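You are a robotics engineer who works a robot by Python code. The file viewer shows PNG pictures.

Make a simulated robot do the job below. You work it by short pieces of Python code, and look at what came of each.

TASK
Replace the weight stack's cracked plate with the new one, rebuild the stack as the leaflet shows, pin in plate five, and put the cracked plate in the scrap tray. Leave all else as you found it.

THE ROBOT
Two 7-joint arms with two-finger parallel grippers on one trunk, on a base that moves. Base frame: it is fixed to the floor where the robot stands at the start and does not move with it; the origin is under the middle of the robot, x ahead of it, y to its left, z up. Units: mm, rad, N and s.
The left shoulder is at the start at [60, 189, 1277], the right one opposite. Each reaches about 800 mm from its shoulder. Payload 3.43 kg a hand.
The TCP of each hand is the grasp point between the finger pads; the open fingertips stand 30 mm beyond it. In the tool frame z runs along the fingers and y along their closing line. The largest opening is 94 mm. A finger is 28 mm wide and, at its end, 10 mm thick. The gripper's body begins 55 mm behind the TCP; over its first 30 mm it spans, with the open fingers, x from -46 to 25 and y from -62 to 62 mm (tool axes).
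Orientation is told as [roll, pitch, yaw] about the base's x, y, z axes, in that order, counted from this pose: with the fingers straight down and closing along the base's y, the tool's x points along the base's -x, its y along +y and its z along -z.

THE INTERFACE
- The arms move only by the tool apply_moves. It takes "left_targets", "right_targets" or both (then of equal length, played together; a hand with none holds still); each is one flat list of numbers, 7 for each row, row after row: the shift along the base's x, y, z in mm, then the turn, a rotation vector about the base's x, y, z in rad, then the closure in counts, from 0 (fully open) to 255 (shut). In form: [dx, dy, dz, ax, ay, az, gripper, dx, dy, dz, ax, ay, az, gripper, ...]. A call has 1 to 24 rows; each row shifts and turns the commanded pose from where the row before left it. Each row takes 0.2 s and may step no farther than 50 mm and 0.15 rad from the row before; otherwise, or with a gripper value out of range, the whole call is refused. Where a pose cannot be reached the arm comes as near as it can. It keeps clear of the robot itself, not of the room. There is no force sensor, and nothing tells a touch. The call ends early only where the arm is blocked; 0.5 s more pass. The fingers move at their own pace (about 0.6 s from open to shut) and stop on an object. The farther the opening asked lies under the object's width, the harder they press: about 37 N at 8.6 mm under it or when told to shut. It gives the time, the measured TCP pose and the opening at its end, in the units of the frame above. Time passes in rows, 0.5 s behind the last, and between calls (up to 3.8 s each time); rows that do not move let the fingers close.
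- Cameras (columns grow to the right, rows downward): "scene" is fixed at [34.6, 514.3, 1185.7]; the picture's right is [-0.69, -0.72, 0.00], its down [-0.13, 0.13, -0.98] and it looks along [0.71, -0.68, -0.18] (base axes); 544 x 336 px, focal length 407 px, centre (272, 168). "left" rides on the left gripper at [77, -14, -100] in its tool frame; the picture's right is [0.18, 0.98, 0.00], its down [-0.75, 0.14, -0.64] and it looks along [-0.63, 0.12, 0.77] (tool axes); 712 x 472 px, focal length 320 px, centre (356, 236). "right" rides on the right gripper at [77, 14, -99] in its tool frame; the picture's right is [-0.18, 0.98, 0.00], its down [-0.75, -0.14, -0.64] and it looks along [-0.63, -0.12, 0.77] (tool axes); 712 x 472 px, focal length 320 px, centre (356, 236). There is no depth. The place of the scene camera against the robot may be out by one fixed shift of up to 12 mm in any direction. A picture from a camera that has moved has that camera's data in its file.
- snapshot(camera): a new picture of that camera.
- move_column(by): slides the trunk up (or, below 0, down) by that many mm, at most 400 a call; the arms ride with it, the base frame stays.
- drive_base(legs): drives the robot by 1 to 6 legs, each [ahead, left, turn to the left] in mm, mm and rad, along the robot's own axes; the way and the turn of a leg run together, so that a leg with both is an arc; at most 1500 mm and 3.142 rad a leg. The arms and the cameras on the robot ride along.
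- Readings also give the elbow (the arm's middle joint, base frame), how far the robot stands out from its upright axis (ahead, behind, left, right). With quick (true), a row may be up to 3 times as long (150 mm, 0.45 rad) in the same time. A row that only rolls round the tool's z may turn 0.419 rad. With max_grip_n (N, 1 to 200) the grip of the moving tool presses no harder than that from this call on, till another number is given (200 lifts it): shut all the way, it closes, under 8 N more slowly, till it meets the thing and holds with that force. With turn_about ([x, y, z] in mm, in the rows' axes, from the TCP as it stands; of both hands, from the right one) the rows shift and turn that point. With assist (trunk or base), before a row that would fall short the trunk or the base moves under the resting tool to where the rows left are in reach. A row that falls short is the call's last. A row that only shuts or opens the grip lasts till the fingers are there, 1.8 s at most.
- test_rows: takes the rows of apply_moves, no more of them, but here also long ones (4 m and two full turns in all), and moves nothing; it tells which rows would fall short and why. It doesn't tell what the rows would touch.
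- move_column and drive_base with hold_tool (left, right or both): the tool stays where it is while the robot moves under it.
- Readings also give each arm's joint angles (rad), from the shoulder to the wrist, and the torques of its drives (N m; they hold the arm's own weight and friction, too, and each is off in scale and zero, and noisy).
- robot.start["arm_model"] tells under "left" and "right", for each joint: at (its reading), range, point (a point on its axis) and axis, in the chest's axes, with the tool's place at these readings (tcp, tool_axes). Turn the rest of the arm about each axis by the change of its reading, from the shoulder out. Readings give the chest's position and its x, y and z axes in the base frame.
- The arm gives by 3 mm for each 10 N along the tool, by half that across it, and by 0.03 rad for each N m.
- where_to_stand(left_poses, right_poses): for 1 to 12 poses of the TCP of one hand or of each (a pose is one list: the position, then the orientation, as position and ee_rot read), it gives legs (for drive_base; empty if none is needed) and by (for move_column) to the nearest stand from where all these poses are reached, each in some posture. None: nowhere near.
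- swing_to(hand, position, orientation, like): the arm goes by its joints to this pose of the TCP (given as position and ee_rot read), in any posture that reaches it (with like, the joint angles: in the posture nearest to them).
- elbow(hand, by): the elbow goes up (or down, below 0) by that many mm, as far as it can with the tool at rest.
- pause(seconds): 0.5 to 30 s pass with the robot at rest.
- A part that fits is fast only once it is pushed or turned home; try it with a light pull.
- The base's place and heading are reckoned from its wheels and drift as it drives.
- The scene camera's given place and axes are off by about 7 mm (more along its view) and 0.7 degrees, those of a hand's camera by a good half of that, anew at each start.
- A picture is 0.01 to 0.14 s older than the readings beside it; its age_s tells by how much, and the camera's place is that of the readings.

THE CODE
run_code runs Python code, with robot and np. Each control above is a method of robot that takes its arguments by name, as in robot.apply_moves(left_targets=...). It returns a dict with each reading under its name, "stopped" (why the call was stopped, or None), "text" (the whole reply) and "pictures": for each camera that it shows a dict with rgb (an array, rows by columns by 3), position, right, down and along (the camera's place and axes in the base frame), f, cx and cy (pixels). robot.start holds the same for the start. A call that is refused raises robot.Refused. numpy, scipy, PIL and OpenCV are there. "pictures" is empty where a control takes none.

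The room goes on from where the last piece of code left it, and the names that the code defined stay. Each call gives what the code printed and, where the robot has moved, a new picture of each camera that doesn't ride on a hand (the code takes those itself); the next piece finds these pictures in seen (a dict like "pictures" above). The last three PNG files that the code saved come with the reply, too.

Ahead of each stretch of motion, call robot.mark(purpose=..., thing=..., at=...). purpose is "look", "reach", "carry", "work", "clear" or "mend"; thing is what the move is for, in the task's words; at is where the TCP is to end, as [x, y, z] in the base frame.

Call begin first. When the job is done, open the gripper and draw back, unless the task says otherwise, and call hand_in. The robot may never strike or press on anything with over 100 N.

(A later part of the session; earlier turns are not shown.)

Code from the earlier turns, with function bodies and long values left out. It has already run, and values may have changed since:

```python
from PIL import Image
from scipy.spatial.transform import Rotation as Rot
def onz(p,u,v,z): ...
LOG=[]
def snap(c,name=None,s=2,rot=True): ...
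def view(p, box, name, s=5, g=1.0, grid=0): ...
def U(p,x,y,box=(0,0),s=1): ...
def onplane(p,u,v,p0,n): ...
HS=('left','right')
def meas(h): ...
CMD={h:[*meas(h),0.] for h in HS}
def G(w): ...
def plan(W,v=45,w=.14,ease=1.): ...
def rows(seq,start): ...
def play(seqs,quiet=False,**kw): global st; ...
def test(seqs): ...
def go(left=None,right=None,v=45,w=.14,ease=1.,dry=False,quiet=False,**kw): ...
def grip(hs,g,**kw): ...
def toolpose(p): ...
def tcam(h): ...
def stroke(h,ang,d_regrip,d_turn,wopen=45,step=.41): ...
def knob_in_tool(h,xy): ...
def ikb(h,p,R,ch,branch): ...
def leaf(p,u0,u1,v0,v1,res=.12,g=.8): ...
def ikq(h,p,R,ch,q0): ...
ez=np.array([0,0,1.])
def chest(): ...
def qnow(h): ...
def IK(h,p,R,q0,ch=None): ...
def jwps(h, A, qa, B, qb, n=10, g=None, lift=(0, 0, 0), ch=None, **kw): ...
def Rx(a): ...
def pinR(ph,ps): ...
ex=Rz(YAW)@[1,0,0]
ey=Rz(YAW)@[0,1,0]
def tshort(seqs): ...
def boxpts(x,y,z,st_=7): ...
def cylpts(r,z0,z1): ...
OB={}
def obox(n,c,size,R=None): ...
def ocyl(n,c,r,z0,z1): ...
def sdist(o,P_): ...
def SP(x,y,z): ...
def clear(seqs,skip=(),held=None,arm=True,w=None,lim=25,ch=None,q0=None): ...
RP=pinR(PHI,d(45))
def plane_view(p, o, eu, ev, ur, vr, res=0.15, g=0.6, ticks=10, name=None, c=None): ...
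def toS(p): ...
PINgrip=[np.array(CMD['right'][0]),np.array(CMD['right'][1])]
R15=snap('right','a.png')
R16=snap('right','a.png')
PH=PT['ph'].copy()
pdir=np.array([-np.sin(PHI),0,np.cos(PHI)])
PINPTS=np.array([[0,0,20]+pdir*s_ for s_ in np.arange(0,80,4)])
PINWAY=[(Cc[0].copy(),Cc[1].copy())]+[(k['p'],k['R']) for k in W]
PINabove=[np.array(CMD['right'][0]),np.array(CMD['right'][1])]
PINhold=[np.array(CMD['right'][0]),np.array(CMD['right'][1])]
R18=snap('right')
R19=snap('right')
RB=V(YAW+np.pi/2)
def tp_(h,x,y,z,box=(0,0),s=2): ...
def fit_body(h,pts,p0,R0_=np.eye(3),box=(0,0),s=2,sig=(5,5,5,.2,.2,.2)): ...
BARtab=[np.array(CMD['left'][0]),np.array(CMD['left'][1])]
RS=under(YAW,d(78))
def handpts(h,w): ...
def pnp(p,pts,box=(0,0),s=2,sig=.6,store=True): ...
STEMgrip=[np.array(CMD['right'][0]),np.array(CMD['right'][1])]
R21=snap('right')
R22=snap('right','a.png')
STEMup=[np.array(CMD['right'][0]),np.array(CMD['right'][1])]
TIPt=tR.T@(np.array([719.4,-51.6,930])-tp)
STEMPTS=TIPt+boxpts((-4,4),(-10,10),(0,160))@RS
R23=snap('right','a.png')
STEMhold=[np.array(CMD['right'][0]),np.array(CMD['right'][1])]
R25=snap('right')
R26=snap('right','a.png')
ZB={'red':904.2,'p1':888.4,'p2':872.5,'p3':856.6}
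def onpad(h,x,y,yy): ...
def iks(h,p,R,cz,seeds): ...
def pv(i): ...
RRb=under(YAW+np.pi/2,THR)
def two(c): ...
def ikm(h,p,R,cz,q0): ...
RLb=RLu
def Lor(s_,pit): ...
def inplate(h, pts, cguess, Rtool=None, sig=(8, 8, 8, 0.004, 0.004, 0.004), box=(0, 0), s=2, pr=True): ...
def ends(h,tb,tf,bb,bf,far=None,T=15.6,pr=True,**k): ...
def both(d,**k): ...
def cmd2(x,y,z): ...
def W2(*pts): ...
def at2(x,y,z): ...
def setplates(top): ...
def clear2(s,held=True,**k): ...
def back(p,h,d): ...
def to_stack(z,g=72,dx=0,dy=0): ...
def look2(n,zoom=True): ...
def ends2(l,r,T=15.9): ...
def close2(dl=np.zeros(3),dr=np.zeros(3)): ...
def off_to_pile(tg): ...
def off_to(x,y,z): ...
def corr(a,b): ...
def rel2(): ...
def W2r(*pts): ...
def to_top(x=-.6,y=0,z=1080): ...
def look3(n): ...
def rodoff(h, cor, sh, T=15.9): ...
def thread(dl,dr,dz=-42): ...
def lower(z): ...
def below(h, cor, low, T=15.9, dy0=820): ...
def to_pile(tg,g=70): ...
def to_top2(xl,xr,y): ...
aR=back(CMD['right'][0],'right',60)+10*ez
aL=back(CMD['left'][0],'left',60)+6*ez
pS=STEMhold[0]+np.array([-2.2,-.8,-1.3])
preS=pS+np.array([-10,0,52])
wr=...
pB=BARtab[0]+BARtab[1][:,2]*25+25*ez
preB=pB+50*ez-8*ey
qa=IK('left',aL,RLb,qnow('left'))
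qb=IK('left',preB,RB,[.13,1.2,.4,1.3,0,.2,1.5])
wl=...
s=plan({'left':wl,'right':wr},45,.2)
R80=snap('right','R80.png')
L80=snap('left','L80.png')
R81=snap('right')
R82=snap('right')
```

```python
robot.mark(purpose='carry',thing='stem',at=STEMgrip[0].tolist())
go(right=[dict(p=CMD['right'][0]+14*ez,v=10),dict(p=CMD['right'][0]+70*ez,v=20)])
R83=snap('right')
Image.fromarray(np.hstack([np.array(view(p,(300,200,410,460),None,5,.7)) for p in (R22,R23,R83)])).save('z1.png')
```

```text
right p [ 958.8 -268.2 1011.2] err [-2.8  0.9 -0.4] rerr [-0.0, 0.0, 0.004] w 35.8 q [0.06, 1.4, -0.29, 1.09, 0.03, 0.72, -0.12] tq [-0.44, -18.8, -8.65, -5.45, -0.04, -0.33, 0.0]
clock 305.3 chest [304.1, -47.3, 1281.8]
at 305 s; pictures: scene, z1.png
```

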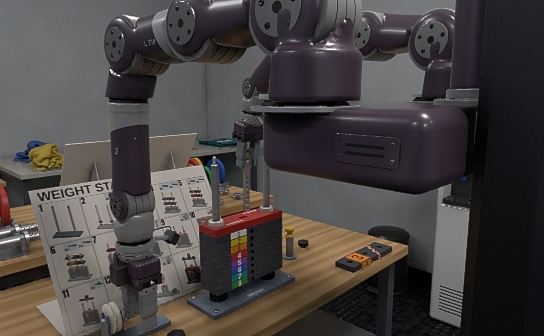

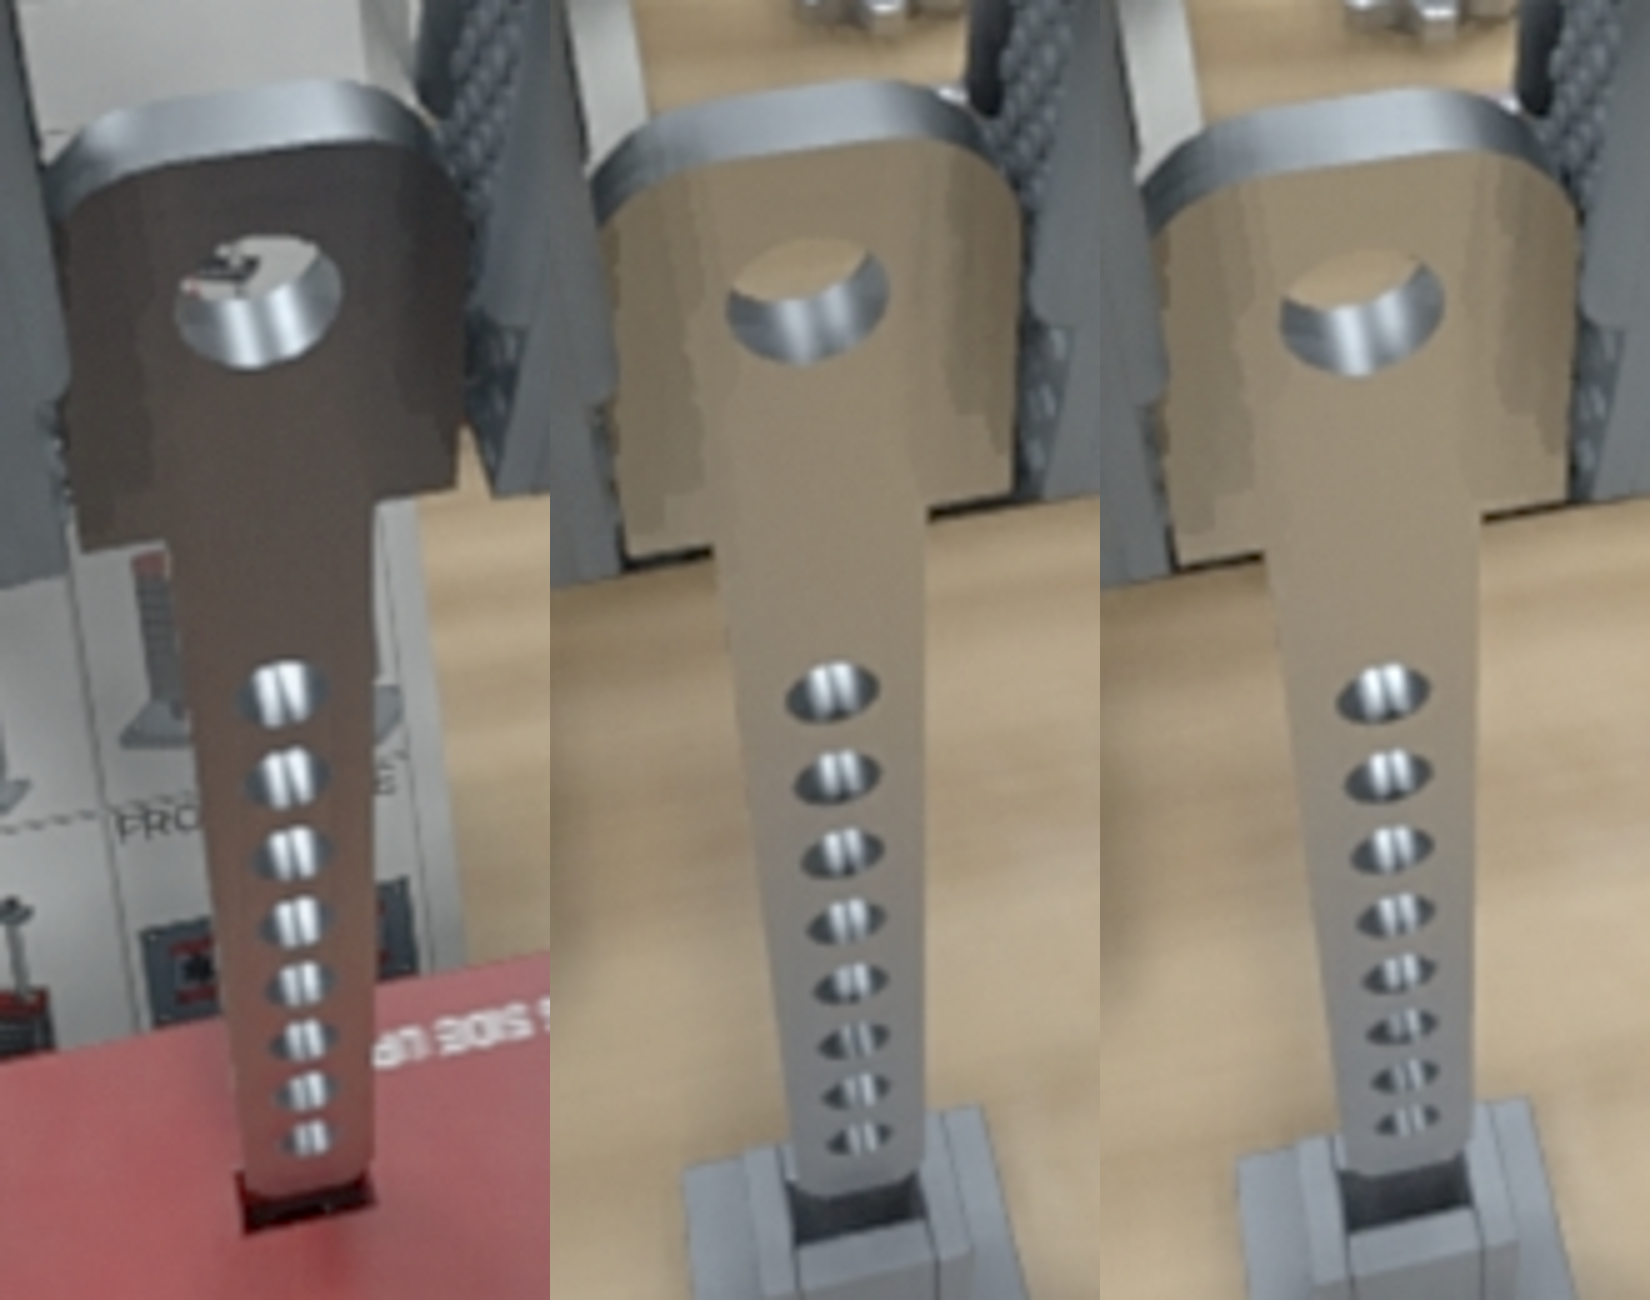

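```python
A=[(258,302),(283,692),(288,777),(292,853),(296,921),(300,983),(303,1040),(306,1091),(309,1138),(76,558),(460,492)]
Bp=[(262,313),(284,694),(288,776),(292,849),(296,915),(299,974),(302,1028),(305,1076),(307,1120),(79,565),(465,499)]
nrm=RS.T@ex;axis=RS.T@ez;face=TIPt-4*nrm;tc=tcam('right')
X=np.array([onplane(tc,712-300-x/5,472-200-y/5,face,nrm) for x,y in A]);print(np.round((X-TIPt)@axis,1))
p,rv,e=fit_body('right',[(x-TIPt,b) for x,b in zip(X,Bp)],TIPt,np.eye(3),box=(300,200),s=5,sig=(5,5,2,.05,.05,.02))
print('tip',p,'shift in base',RS@(p-TIPt),'turn',np.round(RS@rv,4).tolist(),e)
TIP2=p;RS2=RS@Rot.from_rotvec(-rv*np.array([1,1,0])).as_matrix()
tipUp=STEMup[0]+RS@TIPt;print(tipUp)
pUp=tipUp-RS2@TIP2;print(pUp)
STP2=(STEMPTS-TIPt)@Rot.from_rotvec(rv).as_matrix().T+TIP2
OB.pop('stem')
W={'right':[dict(p=[850,-215,1100],r=60),dict(p=[790,-85,1140],R=RS2,r=45),dict(p=pUp+8*ez,r=5,v=30),dict(p=pUp,v=10)]}
s=plan(W);test(s);clear(s,held=STP2,w=36,lim=35)
```

```text
[186.8 131.5 115.4  99.3  83.3  67.1  50.7  34.7  18.5 158.4 158.5]
tip [ 33.3   0.2 195.7] shift in base [ 2.7 -0.1  0.5] turn [0.0004, -0.0239, -0.0022] 0.29070418070483584
[721.9 -51.3 928.7]
[ 718.5  -51.8 1127.1]
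11 rows: every row is in reach
right 11 rows; near: {'held/plates': (8.9, 11), 'held/stemholder': (20.4, 1)} ik 0.0 [-0.52, 0.63, -0.18, 2.13, -0.22, 0.41, 0.68]
at 305 s; pictures: scene
```

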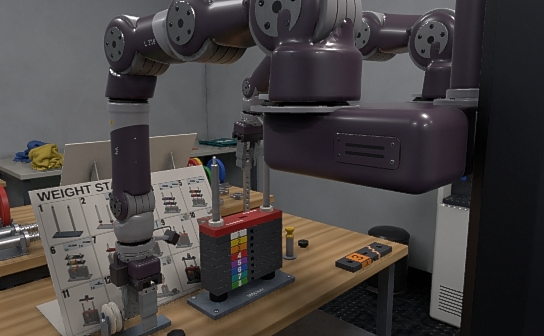

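```python
robot.mark(purpose='carry',thing='stem',at=(pUp-168*ez).tolist())
play(s)
R84=snap('right');S84=snap('scene')
Image.fromarray(np.hstack([np.array(view(p,(330,395,400,465),None,11,.6)) for p in (R22,R84)])).save('z1.png')
Image.fromarray(np.hstack([np.array(view(p,(215,180,260,235),None,14,.6)) for p in (LOG[70],S84)])).save('z2.png')
print(toolpose(R22)[0],toolpose(R84)[0])
```

```text
right p [ 715.7  -52.3 1126.3] err [-2.8 -0.5 -0.8] rerr [-0.002, 0.0, -0.001] w 35.8 q [-0.53, 0.57, -0.13, 2.11, -0.22, 0.43, 0.68] tq [-0.27, -12.78, -5.77, -3.77, -0.22, -0.28, 0.02]
clock 308.6 chest [302.5, -46.4, 1273.3]
[ 714.4  -51.9 1128.7] [ 714.7  -52.8 1126.5]
at 309 s; pictures: scene, z1.png, z2.png
```

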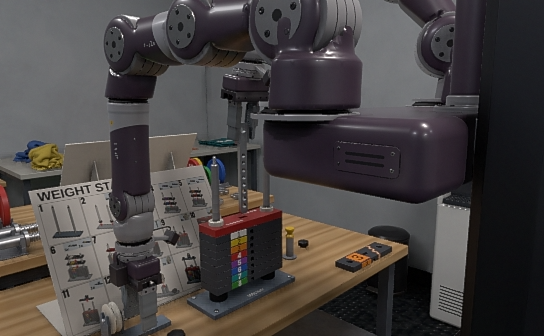

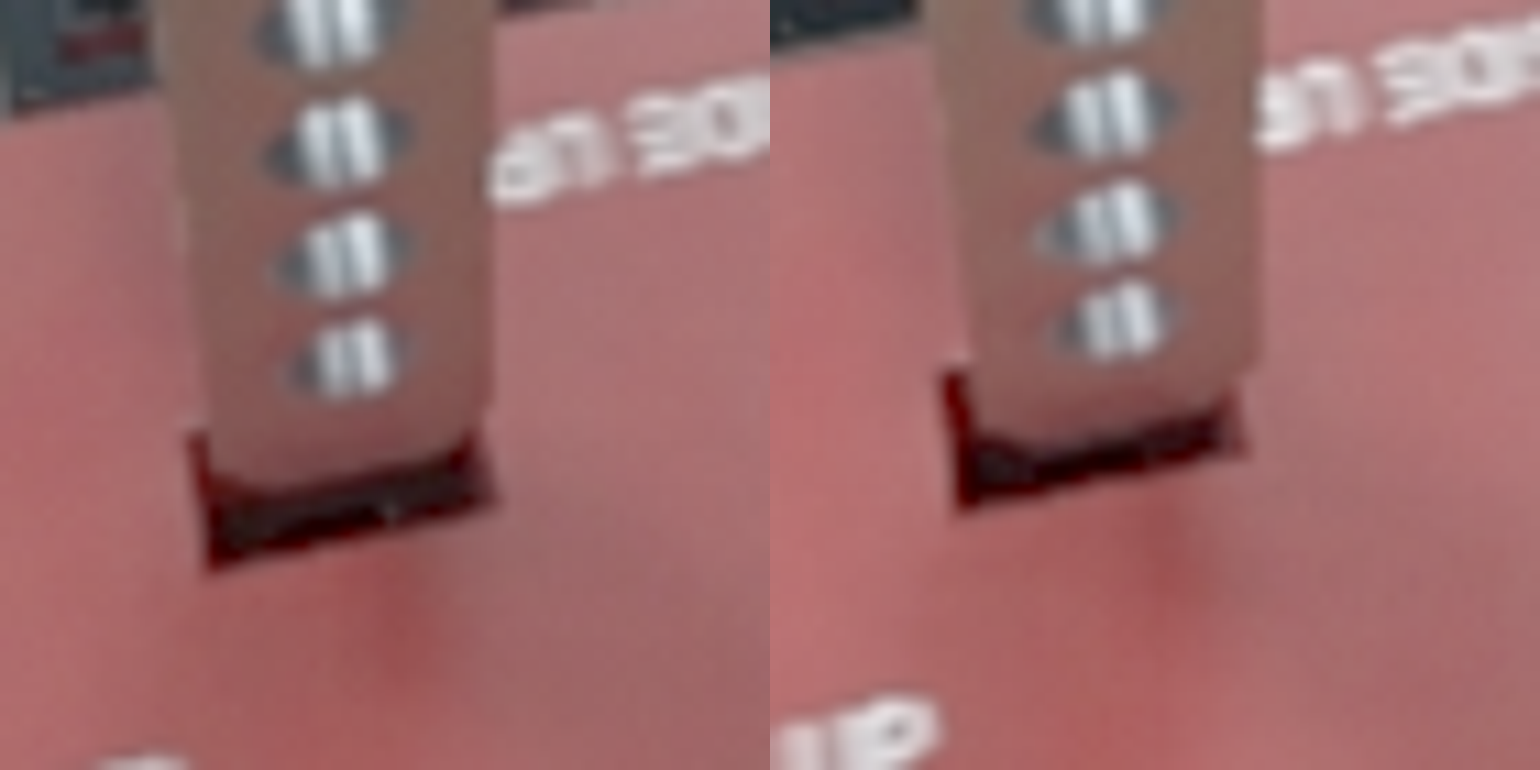

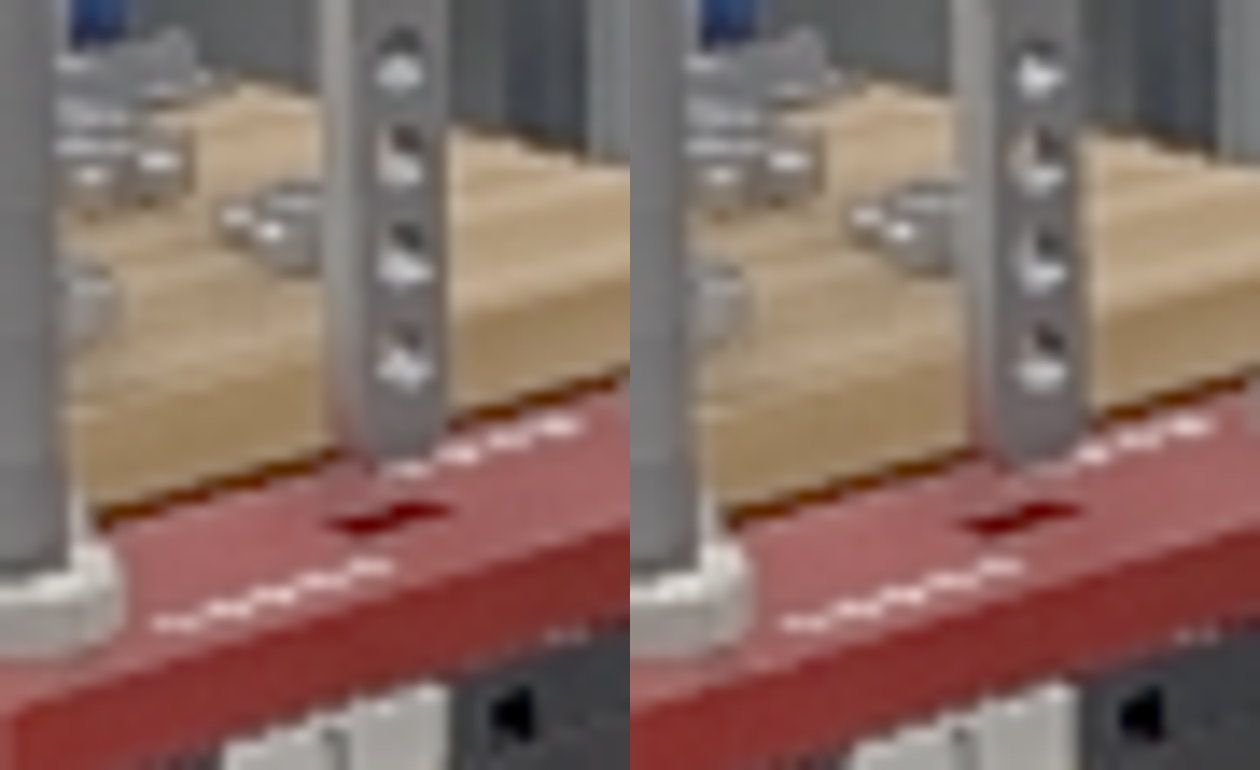

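```python
def stemoff(p,cor,hole,edges,bx=(330,395),s=11):
    o,Rt=toolpose(p);zt=(o+Rt@(TIP2 if p['id']>100 else TIPt))[2]
    c=[toS(onz(*U(p,*xy,bx,s),919.8)) for xy in cor];sc=(c[0]+c[1])/2+[5,0,0]
    hc=toS(onz(*U(p,*hole,bx,s),zt+18.5))+[4,0,0];e=[toS(onz(*U(p,*xy,bx,s),zt+18.5)) for xy in edges]
    print('slot',c,'tip z',round(zt,1),'stem-slot',(hc-sc)[:2],'by edges y',round((e[0][1]+e[1][1])/2-sc[1],2),'w',round(e[0][1]-e[1][1],1));return hc-sc
stemoff(R22,[(208,573),(497,505),(188,437)],(350,362),[(205,392),(493,330)])
d=stemoff(R84,[(185,517),(478,455),(171,372)],(350,322),[(200,352),(491,290)])
```

```text
slot [array([ -5.2,  12.8, 919.8]), array([ -4.9,  -8.7, 919.8]), array([  3.9,  12.8, 919.8])] tip z 929.9 stem-slot [-0.1 -0.7] by edges y -0.66 w 20.0
slot [array([ -5.6,  12.6, 919.8]), array([ -5.8,  -9.2, 919.8]), array([  4.1,  12.1, 919.8])] tip z 928.0 stem-slot [-0. -2.] by edges y -1.81 w 20.3
at 309 s; pictures: none, as the robot has not moved
```

```python
z0=meas('right')[0][2]-CMD['right'][0][2]
p=CMD['right'][0]+.3*ex+1.8*ey
go(right=[dict(p=p-3*ez,v=4),dict(p=p-15*ez,v=5)])
R85=snap('right');S85=snap('scene')
Image.fromarray(np.hstack([np.array(view(p_,(330,385,400,455),None,11,.6)) for p_ in (R84,R85)])).save('z1.png')
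Image.fromarray(np.hstack([np.array(view(p_,(215,180,260,235),None,14,.6)) for p_ in (S84,S85)])).save('z2.png')
print(meas('right')[0][2]-CMD['right'][0][2]-z0)
```

```text
right p [ 714.1  -49.9 1112.2] err [-4.7  0.1  0.1] rerr [-0.002, 0.0, -0.001] w 35.8 q [-0.53, 0.6, -0.11, 2.11, -0.24, 0.39, 0.72] tq [-0.48, -12.9, -5.9, -3.58, -0.09, -0.27, -0.04]
clock 309.9 chest [302.5, -46.4, 1273.3]
0.900000000000091
at 310 s; pictures: scene, z1.png, z2.png
```

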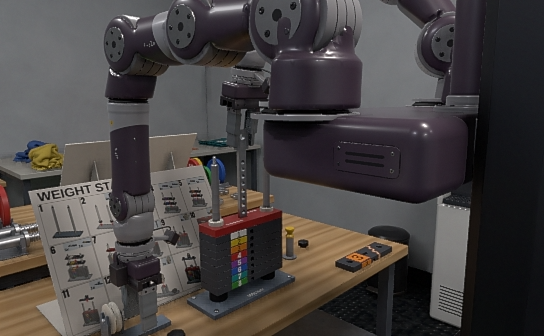

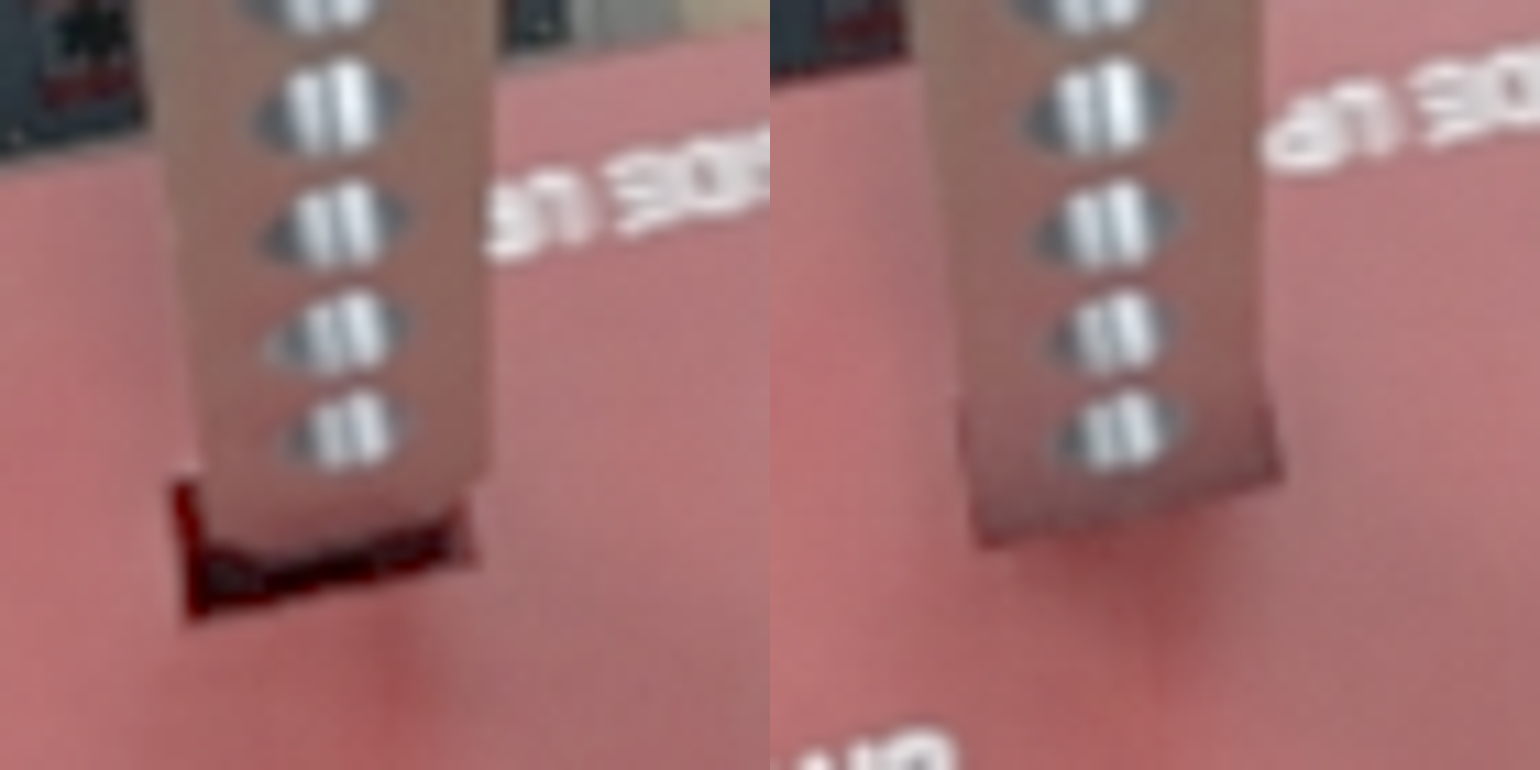

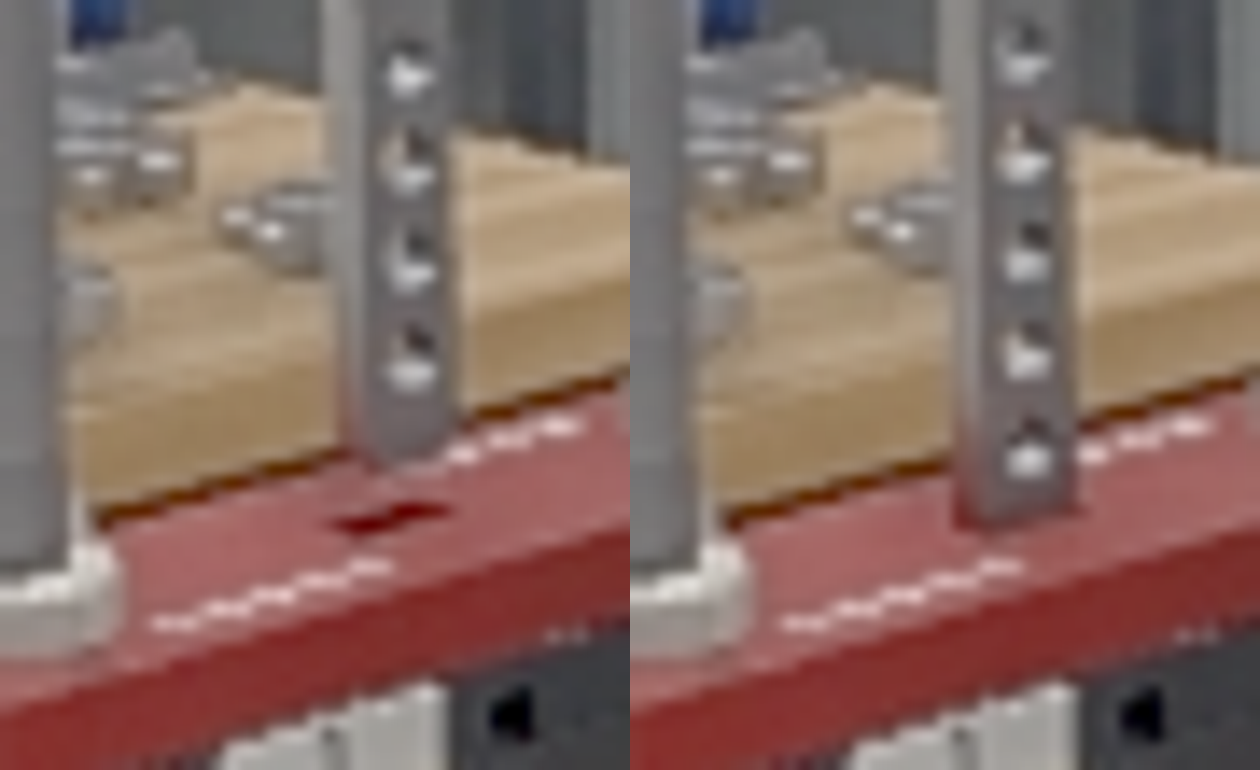

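```python
def zerr(h): return meas(h)[0][2]-CMD[h][0][2]
okk=True
for dz,dx,v in ((32,.7,10),(32,0,11),(80,0,18)):
    go(right=[dict(p=CMD['right'][0]-dz*ez+dx*ex,v=v)])
    if zerr('right')>2.5: okk=False;print('held up');break
R86=snap('right');S86=snap('scene')
Image.fromarray(np.hstack([np.array(view(p_,(290,190,420,400),None,5,.7)) for p_ in (R21,R86)])).save('z1.png')
```

```text
right p [ 716.3  -49.1 1079. ] err [-3.2  0.9 -1.1] rerr [-0.004, 0.0, -0.002] w 35.8 q [-0.53, 0.67, -0.07, 2.09, -0.3, 0.3, 0.78] tq [-0.12, -13.65, -6.07, -3.16, 0.02, -0.31, -0.04]
clock 311.2 chest [302.6, -46.3, 1273.3]
right p [ 716.5  -50.2 1047.9] err [-3.  -0.2 -0.2] rerr [-0.004, 0.0, -0.002] w 35.8 q [-0.53, 0.73, -0.02, 2.06, -0.42, 0.22, 0.9] tq [-0.76, -14.27, -6.06, -3.02, -0.12, -0.32, 0.05]
clock 312.3 chest [302.8, -46.4, 1273.3]
right p [718.2 -49.1 966.9] err [-1.3  0.9 -1.2] rerr [-0.008, 0.0, -0.001] w 35.8 q [-0.53, 0.78, 0.33, 1.79, -0.9, 0.12, 1.39] tq [-1.54, -14.9, -6.8, -2.99, -0.04, -0.69, 0.01]
clock 313.8 chest [302.8, -46.8, 1273.3]
at 314 s; pictures: scene, z1.png
```

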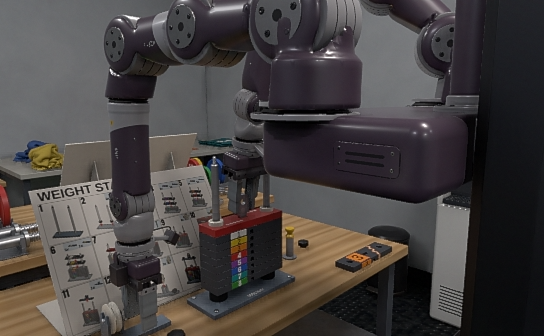

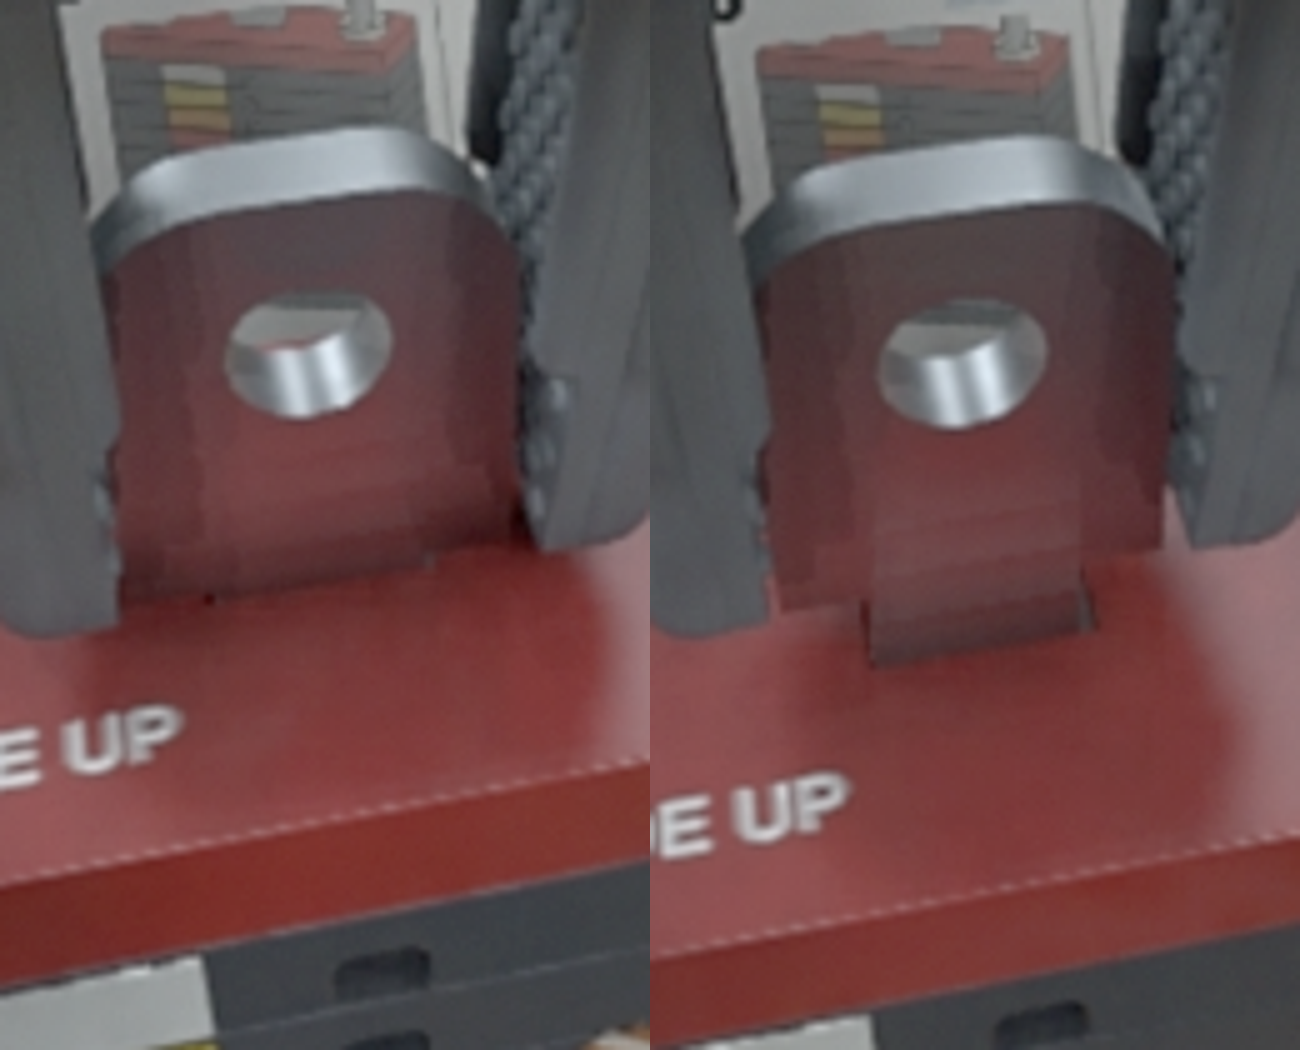

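```python
go(right=[dict(p=CMD['right'][0]-9.4*ez-.7*ey,v=5)])
R87=snap('right')
Image.fromarray(np.hstack([np.array(view(p_,(290,190,420,400),None,5,.7)) for p_ in (R21,R87)])).save('z1.png')
print(PINhold,PINabove,PINgrip,pdir);print(len(PINWAY),[np.round(k[0]).tolist() for k in PINWAY])
for n in ('R13','R14','R15','R16','R17','R18','R19'): print(n,globals()[n]['id'],globals()[n]['tcp'],globals()[n]['w'],np.round(globals()[n]['q'],2).tolist())
print(PINPTS.min(0),PINPTS.max(0))
Image.fromarray(np.hstack([np.array(view(p_,(250,170,470,420),None,3,.7)) for p_ in (R18,R19)])).save('z2.png')
Image.fromarray(np.hstack([np.array(view(p_,(220,150,470,400),None,3,.7)) for p_ in (R15,R16)])).save('z3.png')
```

```text
right p [717.1 -50.9 959.6] err [-2.4 -0.2  0.9] rerr [-0.003, -0.002, -0.002] w 35.8 q [-0.53, 0.77, 0.41, 1.74, -0.95, 0.11, 1.43] tq [-0.29, -14.35, -6.2, -2.43, -0.16, -0.02, 0.01]
clock 314.7 chest [302.7, -46.3, 1273.3]
[array([ 778.6, -287.5,  833.5]), array([[ 0.4,  0.8,  0.4],
       [ 0.5, -0.6,  0.6],
       [ 0.8,  0. , -0.6]])] [array([ 778.6, -286.9,  905. ]), array([[ 0.4,  0.8,  0.4],
       [ 0.5, -0.6,  0.6],
       [ 0.8,  0. , -0.6]])] [array([657.4, -64.8, 840.2]), array([[-0.8, -0. ,  0.6],
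       [ 0.4,  0.7,  0.6],
       [-0.5,  0.7, -0.5]])] [-0.8  0.   0.6]
15 [[593.0, -67.0, 840.0], [595.0, -104.0, 849.0], [598.0, -138.0, 857.0], [603.0, -168.0, 864.0], [610.0, -195.0, 871.0], [618.0, -219.0, 877.0], [629.0, -240.0, 883.0], [641.0, -257.0, 888.0], [655.0, -271.0, 892.0], [671.0, -282.0, 896.0], [689.0, -289.0, 899.0], [709.0, -294.0, 901.0], [730.0, -295.0, 903.0], [753.0, -292.0, 904.0], [779.0, -287.0, 905.0]]
R13 43 [631.  -85.  860.1] 46.2 [-0.26, 1.04, 1.24, 1.32, -0.4, -1.42, 0.78]
R14 45 [655.8 -65.  839.6] 46.2 [-0.33, 1.13, 1.17, 1.22, -0.35, -1.35, 0.85]
R15 46 [655.6 -64.6 840.2] 24.0 [-0.32, 1.12, 1.17, 1.22, -0.35, -1.34, 0.85]
R16 47 [592.2 -68.3 841.2] 24.0 [-0.49, 1.14, 1.28, 1.25, -0.21, -1.52, 0.87]
R17 49 [ 776.8 -286.2  905.2] 24.0 [0.5, 1.08, 0.61, 1.3, 1.54, 0.86, 0.2]
R18 51 [ 776.  -287.3  834.2] 24.0 [0.5, 1.35, 0.56, 1.08, 1.54, 0.86, 0.21]
R19 53 [ 776.2 -287.   834.1] 46.0 [0.5, 1.35, 0.56, 1.08, 1.54, 0.86, 0.21]
[-58.2   0.   20. ] [ 0.   0.  68.9]
at 315 s; pictures: scene, z1.png, z2.png, z3.png
```

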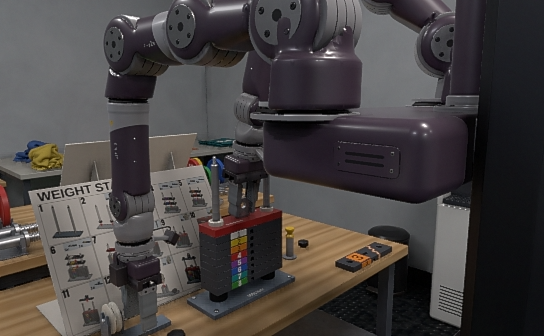

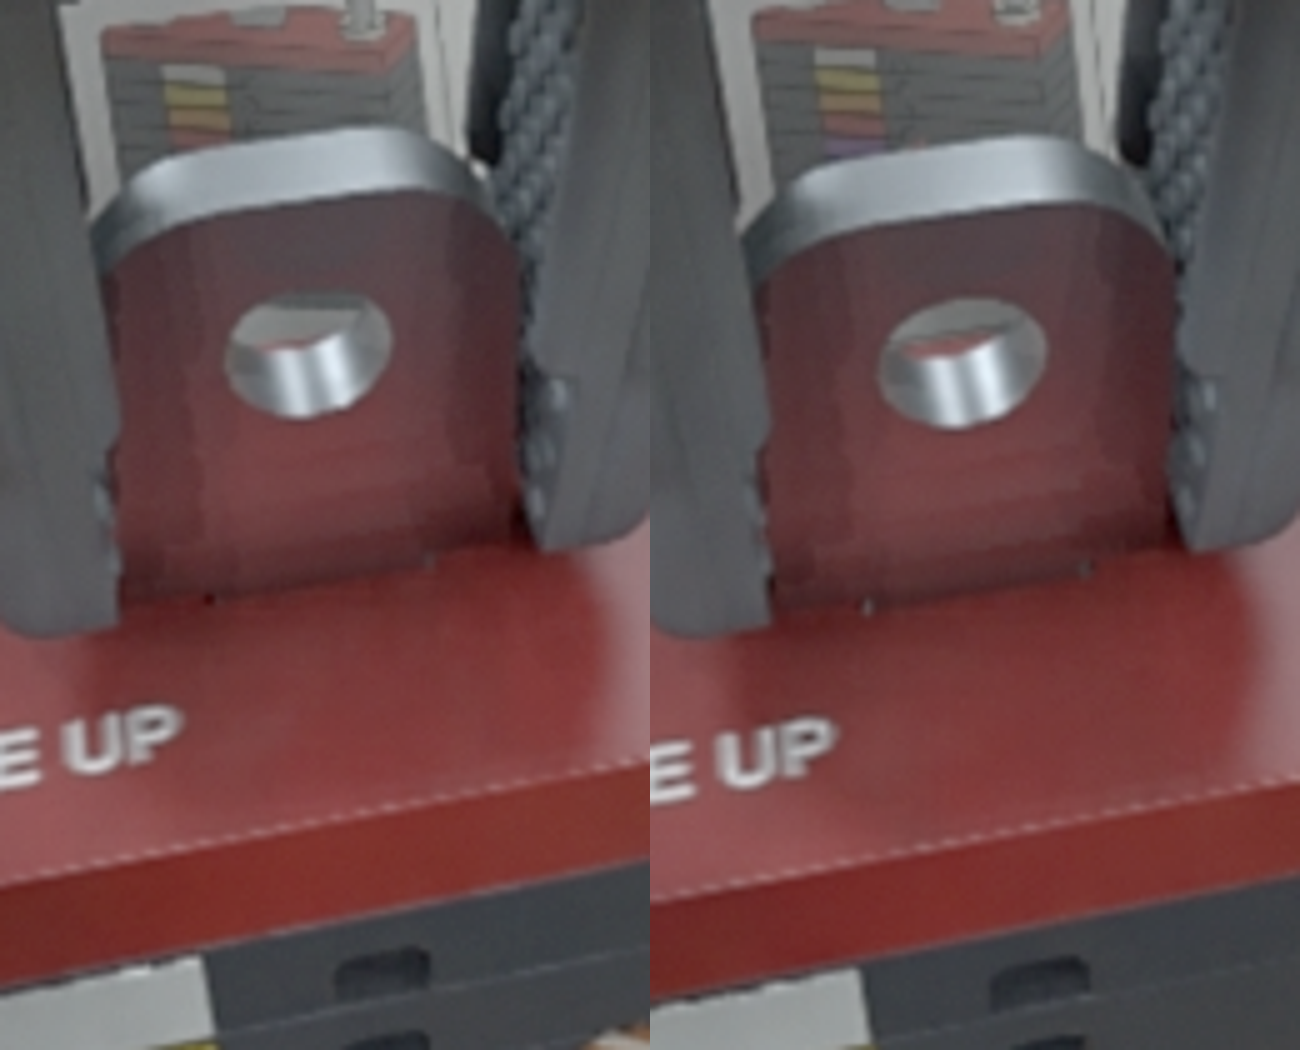

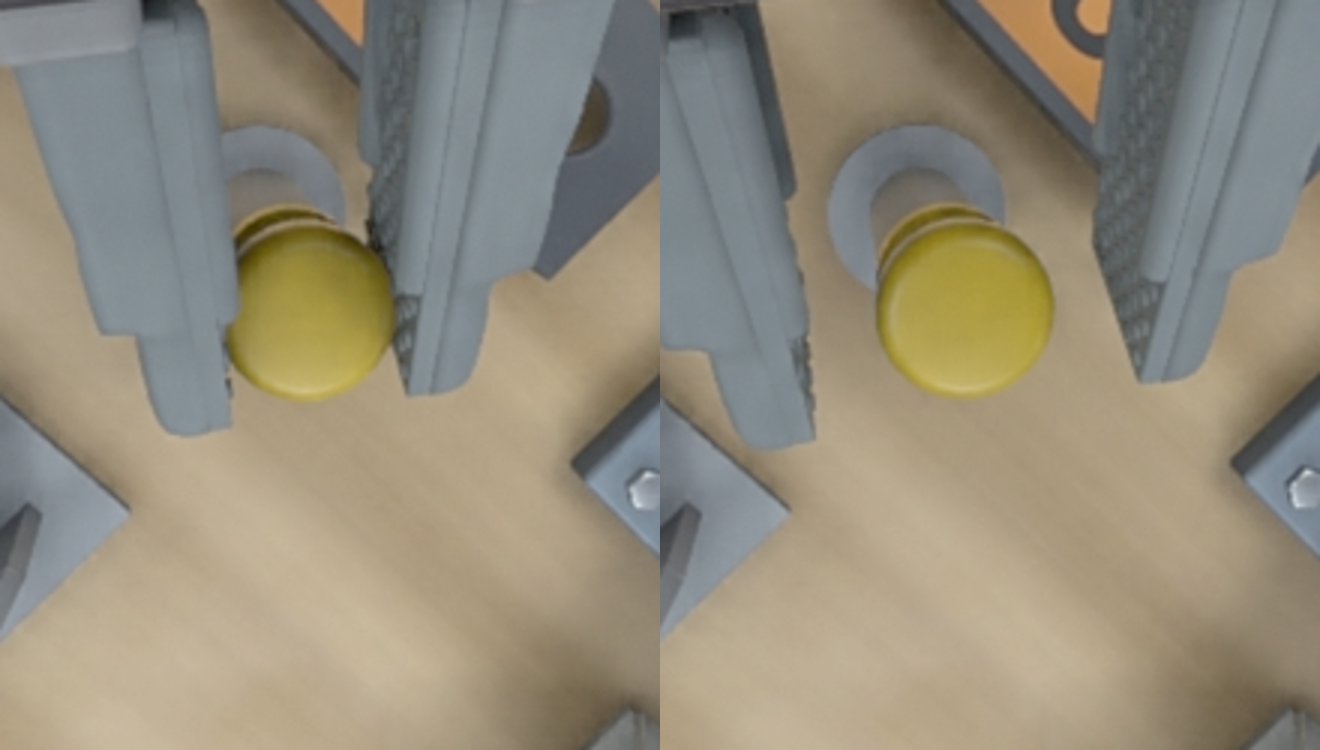

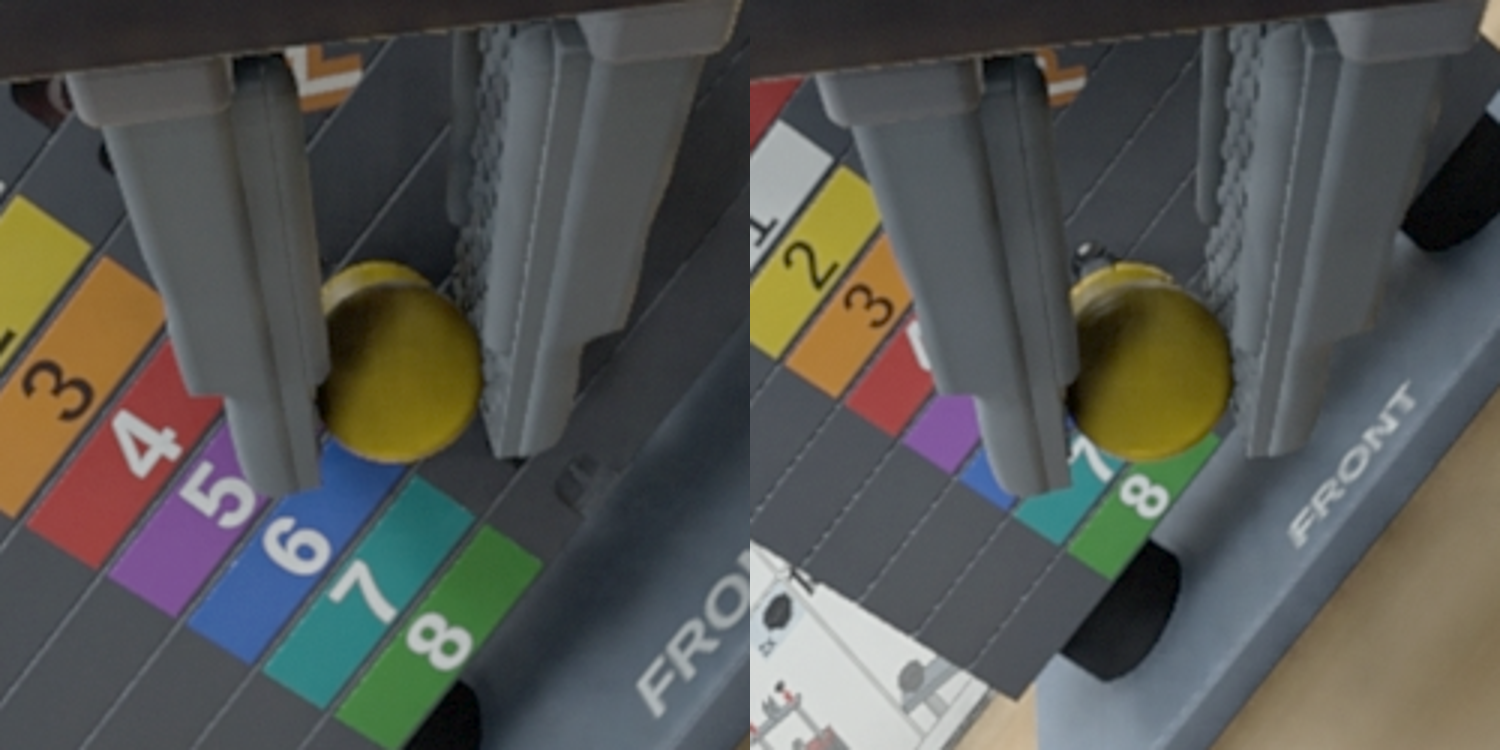

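```python
import inspect
np.set_printoptions(precision=3,suppress=True,linewidth=200)
print(PINPTS); print(pdir); print(RP); print(PINhold); print(PH)
for k,o in OB.items(): print(k,o)
for n in ['R14','R15','R16','R17','R18','R19']:
    p=globals()[n]; print(n,p['tcp'],p['rpy'],p['w'],np.round(p['q'],2))
ims=[view(globals()[n],(0,0,712,472),None,s=1) for n in ['R14','R15','R16','R17','R18','R19']]
W=Image.new('RGB',(712*2,472*3))
for i,im in enumerate(ims): W.paste(im,(712*(i%2),472*(i//2)))
W.save('a.png')
snap('scene','s.png')
```

```text
[[  0.      0.     20.   ]
 [ -3.064   0.     22.571]
 [ -6.128   0.     25.142]
 [ -9.193   0.     27.713]
 [-12.257   0.     30.285]
 [-15.321   0.     32.856]
 [-18.385   0.     35.427]
 [-21.449   0.     37.998]
 [-24.513   0.     40.569]
 [-27.578   0.     43.14 ]
 [-30.642   0.     45.712]
 [-33.706   0.     48.283]
 [-36.77    0.     50.854]
 [-39.834   0.     53.425]
 [-42.898   0.     55.996]
 [-45.963   0.     58.567]
 [-49.027   0.     61.138]
 [-52.091   0.     63.71 ]
 [-55.155   0.     66.281]
 [-58.219   0.     68.852]]
[-0.766  0.     0.643]
[[-0.781 -0.023  0.625]
 [ 0.429  0.707  0.563]
 [-0.455  0.707 -0.542]]
[array([ 778.567, -287.486,  833.518]), array([[ 0.369,  0.819,  0.439],
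       [ 0.527, -0.574,  0.628],
       [ 0.766,  0.   , -0.643]])]
[ 785.855 -274.335  800.162]
table ('b', array([870., -45., 724.]), array([287.5, 547.5,  15. ]), array([[ 0.999, -0.033,  0.   ],
       [ 0.033,  0.999,  0.   ],
       [ 0.   ,  0.   ,  1.   ]]))
base ('b', array([718.057, -52.113, 745.   ]), array([ 50. , 123. ,   5.5]), array([[ 0.999, -0.033,  0.   ],
       [ 0.033,  0.999,  0.   ],
       [ 0.   ,  0.   ,  1.   ]]))
plates ('b', array([719.4, -51.3, 848.4]), array([ 29. , 100. ,  71.4]), array([[ 0.999, -0.033,  0.   ],
       [ 0.033,  0.999,  0.   ],
       [ 0.   ,  0.   ,  1.   ]]))
rodL ('c', array([716.925,  23.659]), 7.8, (750, 1066))
rodR ('c', array([ 721.875, -126.259]), 7.8, (750, 1066))
pinholder ('c', array([ 785.873, -274.425]), 11, (739.0, 801))
pinfoot ('c', array([ 785.873, -274.425]), 20, (739.0, 743))
fork ('b', array([ 885., -272.,  765.]), array([20., 16., 26.]), array([[ 0.999, -0.033,  0.   ],
       [ 0.033,  0.999,  0.   ],
       [ 0.   ,  0.   ,  1.   ]]))
stemholder ('b', array([ 966., -269.,  768.]), array([12., 18., 29.]), array([[ 0.999, -0.033,  0.   ],
       [ 0.033,  0.999,  0.   ],
       [ 0.   ,  0.   ,  1.   ]]))
holderplate ('b', array([ 923., -270.,  741.]), array([67.5, 30. ,  2. ]), array([[ 0.999, -0.033,  0.   ],
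       [ 0.033,  0.999,  0.   ],
       [ 0.   ,  0.   ,  1.   ]]))
knobL ('c', array([654., 166.]), 18, (739.0, 757))
knobR ('c', array([ 816., -362.]), 18, (739.0, 757))
leaflet ('b', array([869.489, 104.6  , 873.21 ]), array([211.   , 152.116,   2.   ]), array([[ 0.029, -0.493,  0.869],
       [-1.   , -0.013,  0.026],
       [-0.002, -0.87 , -0.493]]))
leaffoot ('b', array([895., 105., 741.]), array([102.5, 211. ,   1.5]), array([[ 0.999, -0.033,  0.   ],
       [ 0.033,  0.999,  0.   ],
       [ 0.   ,  0.   ,  1.   ]]))
pinknob ('c', array([ 785.855, -274.335]), 13, (800, 828))
bar ('b', array([729.5, 240. , 743.5]), array([ 18., 100.,   5.]), array([[ 0.999, -0.033,  0.   ],
       [ 0.033,  0.999,  0.   ],
       [ 0.   ,  0.   ,  1.   ]]))
pulley ('b', array([755., 241., 780.]), array([28., 19., 30.]), array([[ 0.999, -0.033,  0.   ],
       [ 0.033,  0.999,  0.   ],
       [ 0.   ,  0.   ,  1.   ]]))
cracked ('b', array([ 631.865, -415.386,  747.6  ]), array([ 29., 100.,   8.]), array([[ 0.999, -0.033,  0.   ],
       [ 0.033,  0.999,  0.   ],
       [ 0.   ,  0.   ,  1.   ]]))
bushL ('c', array([716.925,  23.659]), 16, (919, 928))
bushR ('c', array([ 721.875, -126.259]), 16, (919, 928))
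R14 [655.8 -65.  839.6] [ 0.918 -0.476 -0.504] 46.2 [-0.33  1.13  1.17  1.22 -0.35 -1.35  0.85]
R15 [655.6 -64.6 840.2] [ 0.916 -0.476 -0.503] 24.0 [-0.32  1.12  1.17  1.22 -0.35 -1.34  0.85]
R16 [592.2 -68.3 841.2] [ 0.916 -0.476 -0.503] 24.0 [-0.49  1.14  1.28  1.25 -0.21 -1.52  0.87]
R17 [ 776.8 -286.2  905.2] [ 0.     0.866 -2.179] 24.0 [0.5  1.08 0.61 1.3  1.54 0.86 0.2 ]
R18 [ 776.  -287.3  834.2] [ 0.002  0.867 -2.177] 24.0 [0.5  1.35 0.56 1.08 1.54 0.86 0.21]
R19 [ 776.2 -287.   834.1] [ 0.001  0.867 -2.18 ] 46.0 [0.5  1.35 0.56 1.08 1.54 0.86 0.21]
at 315 s; pictures: a.png, s.png
```

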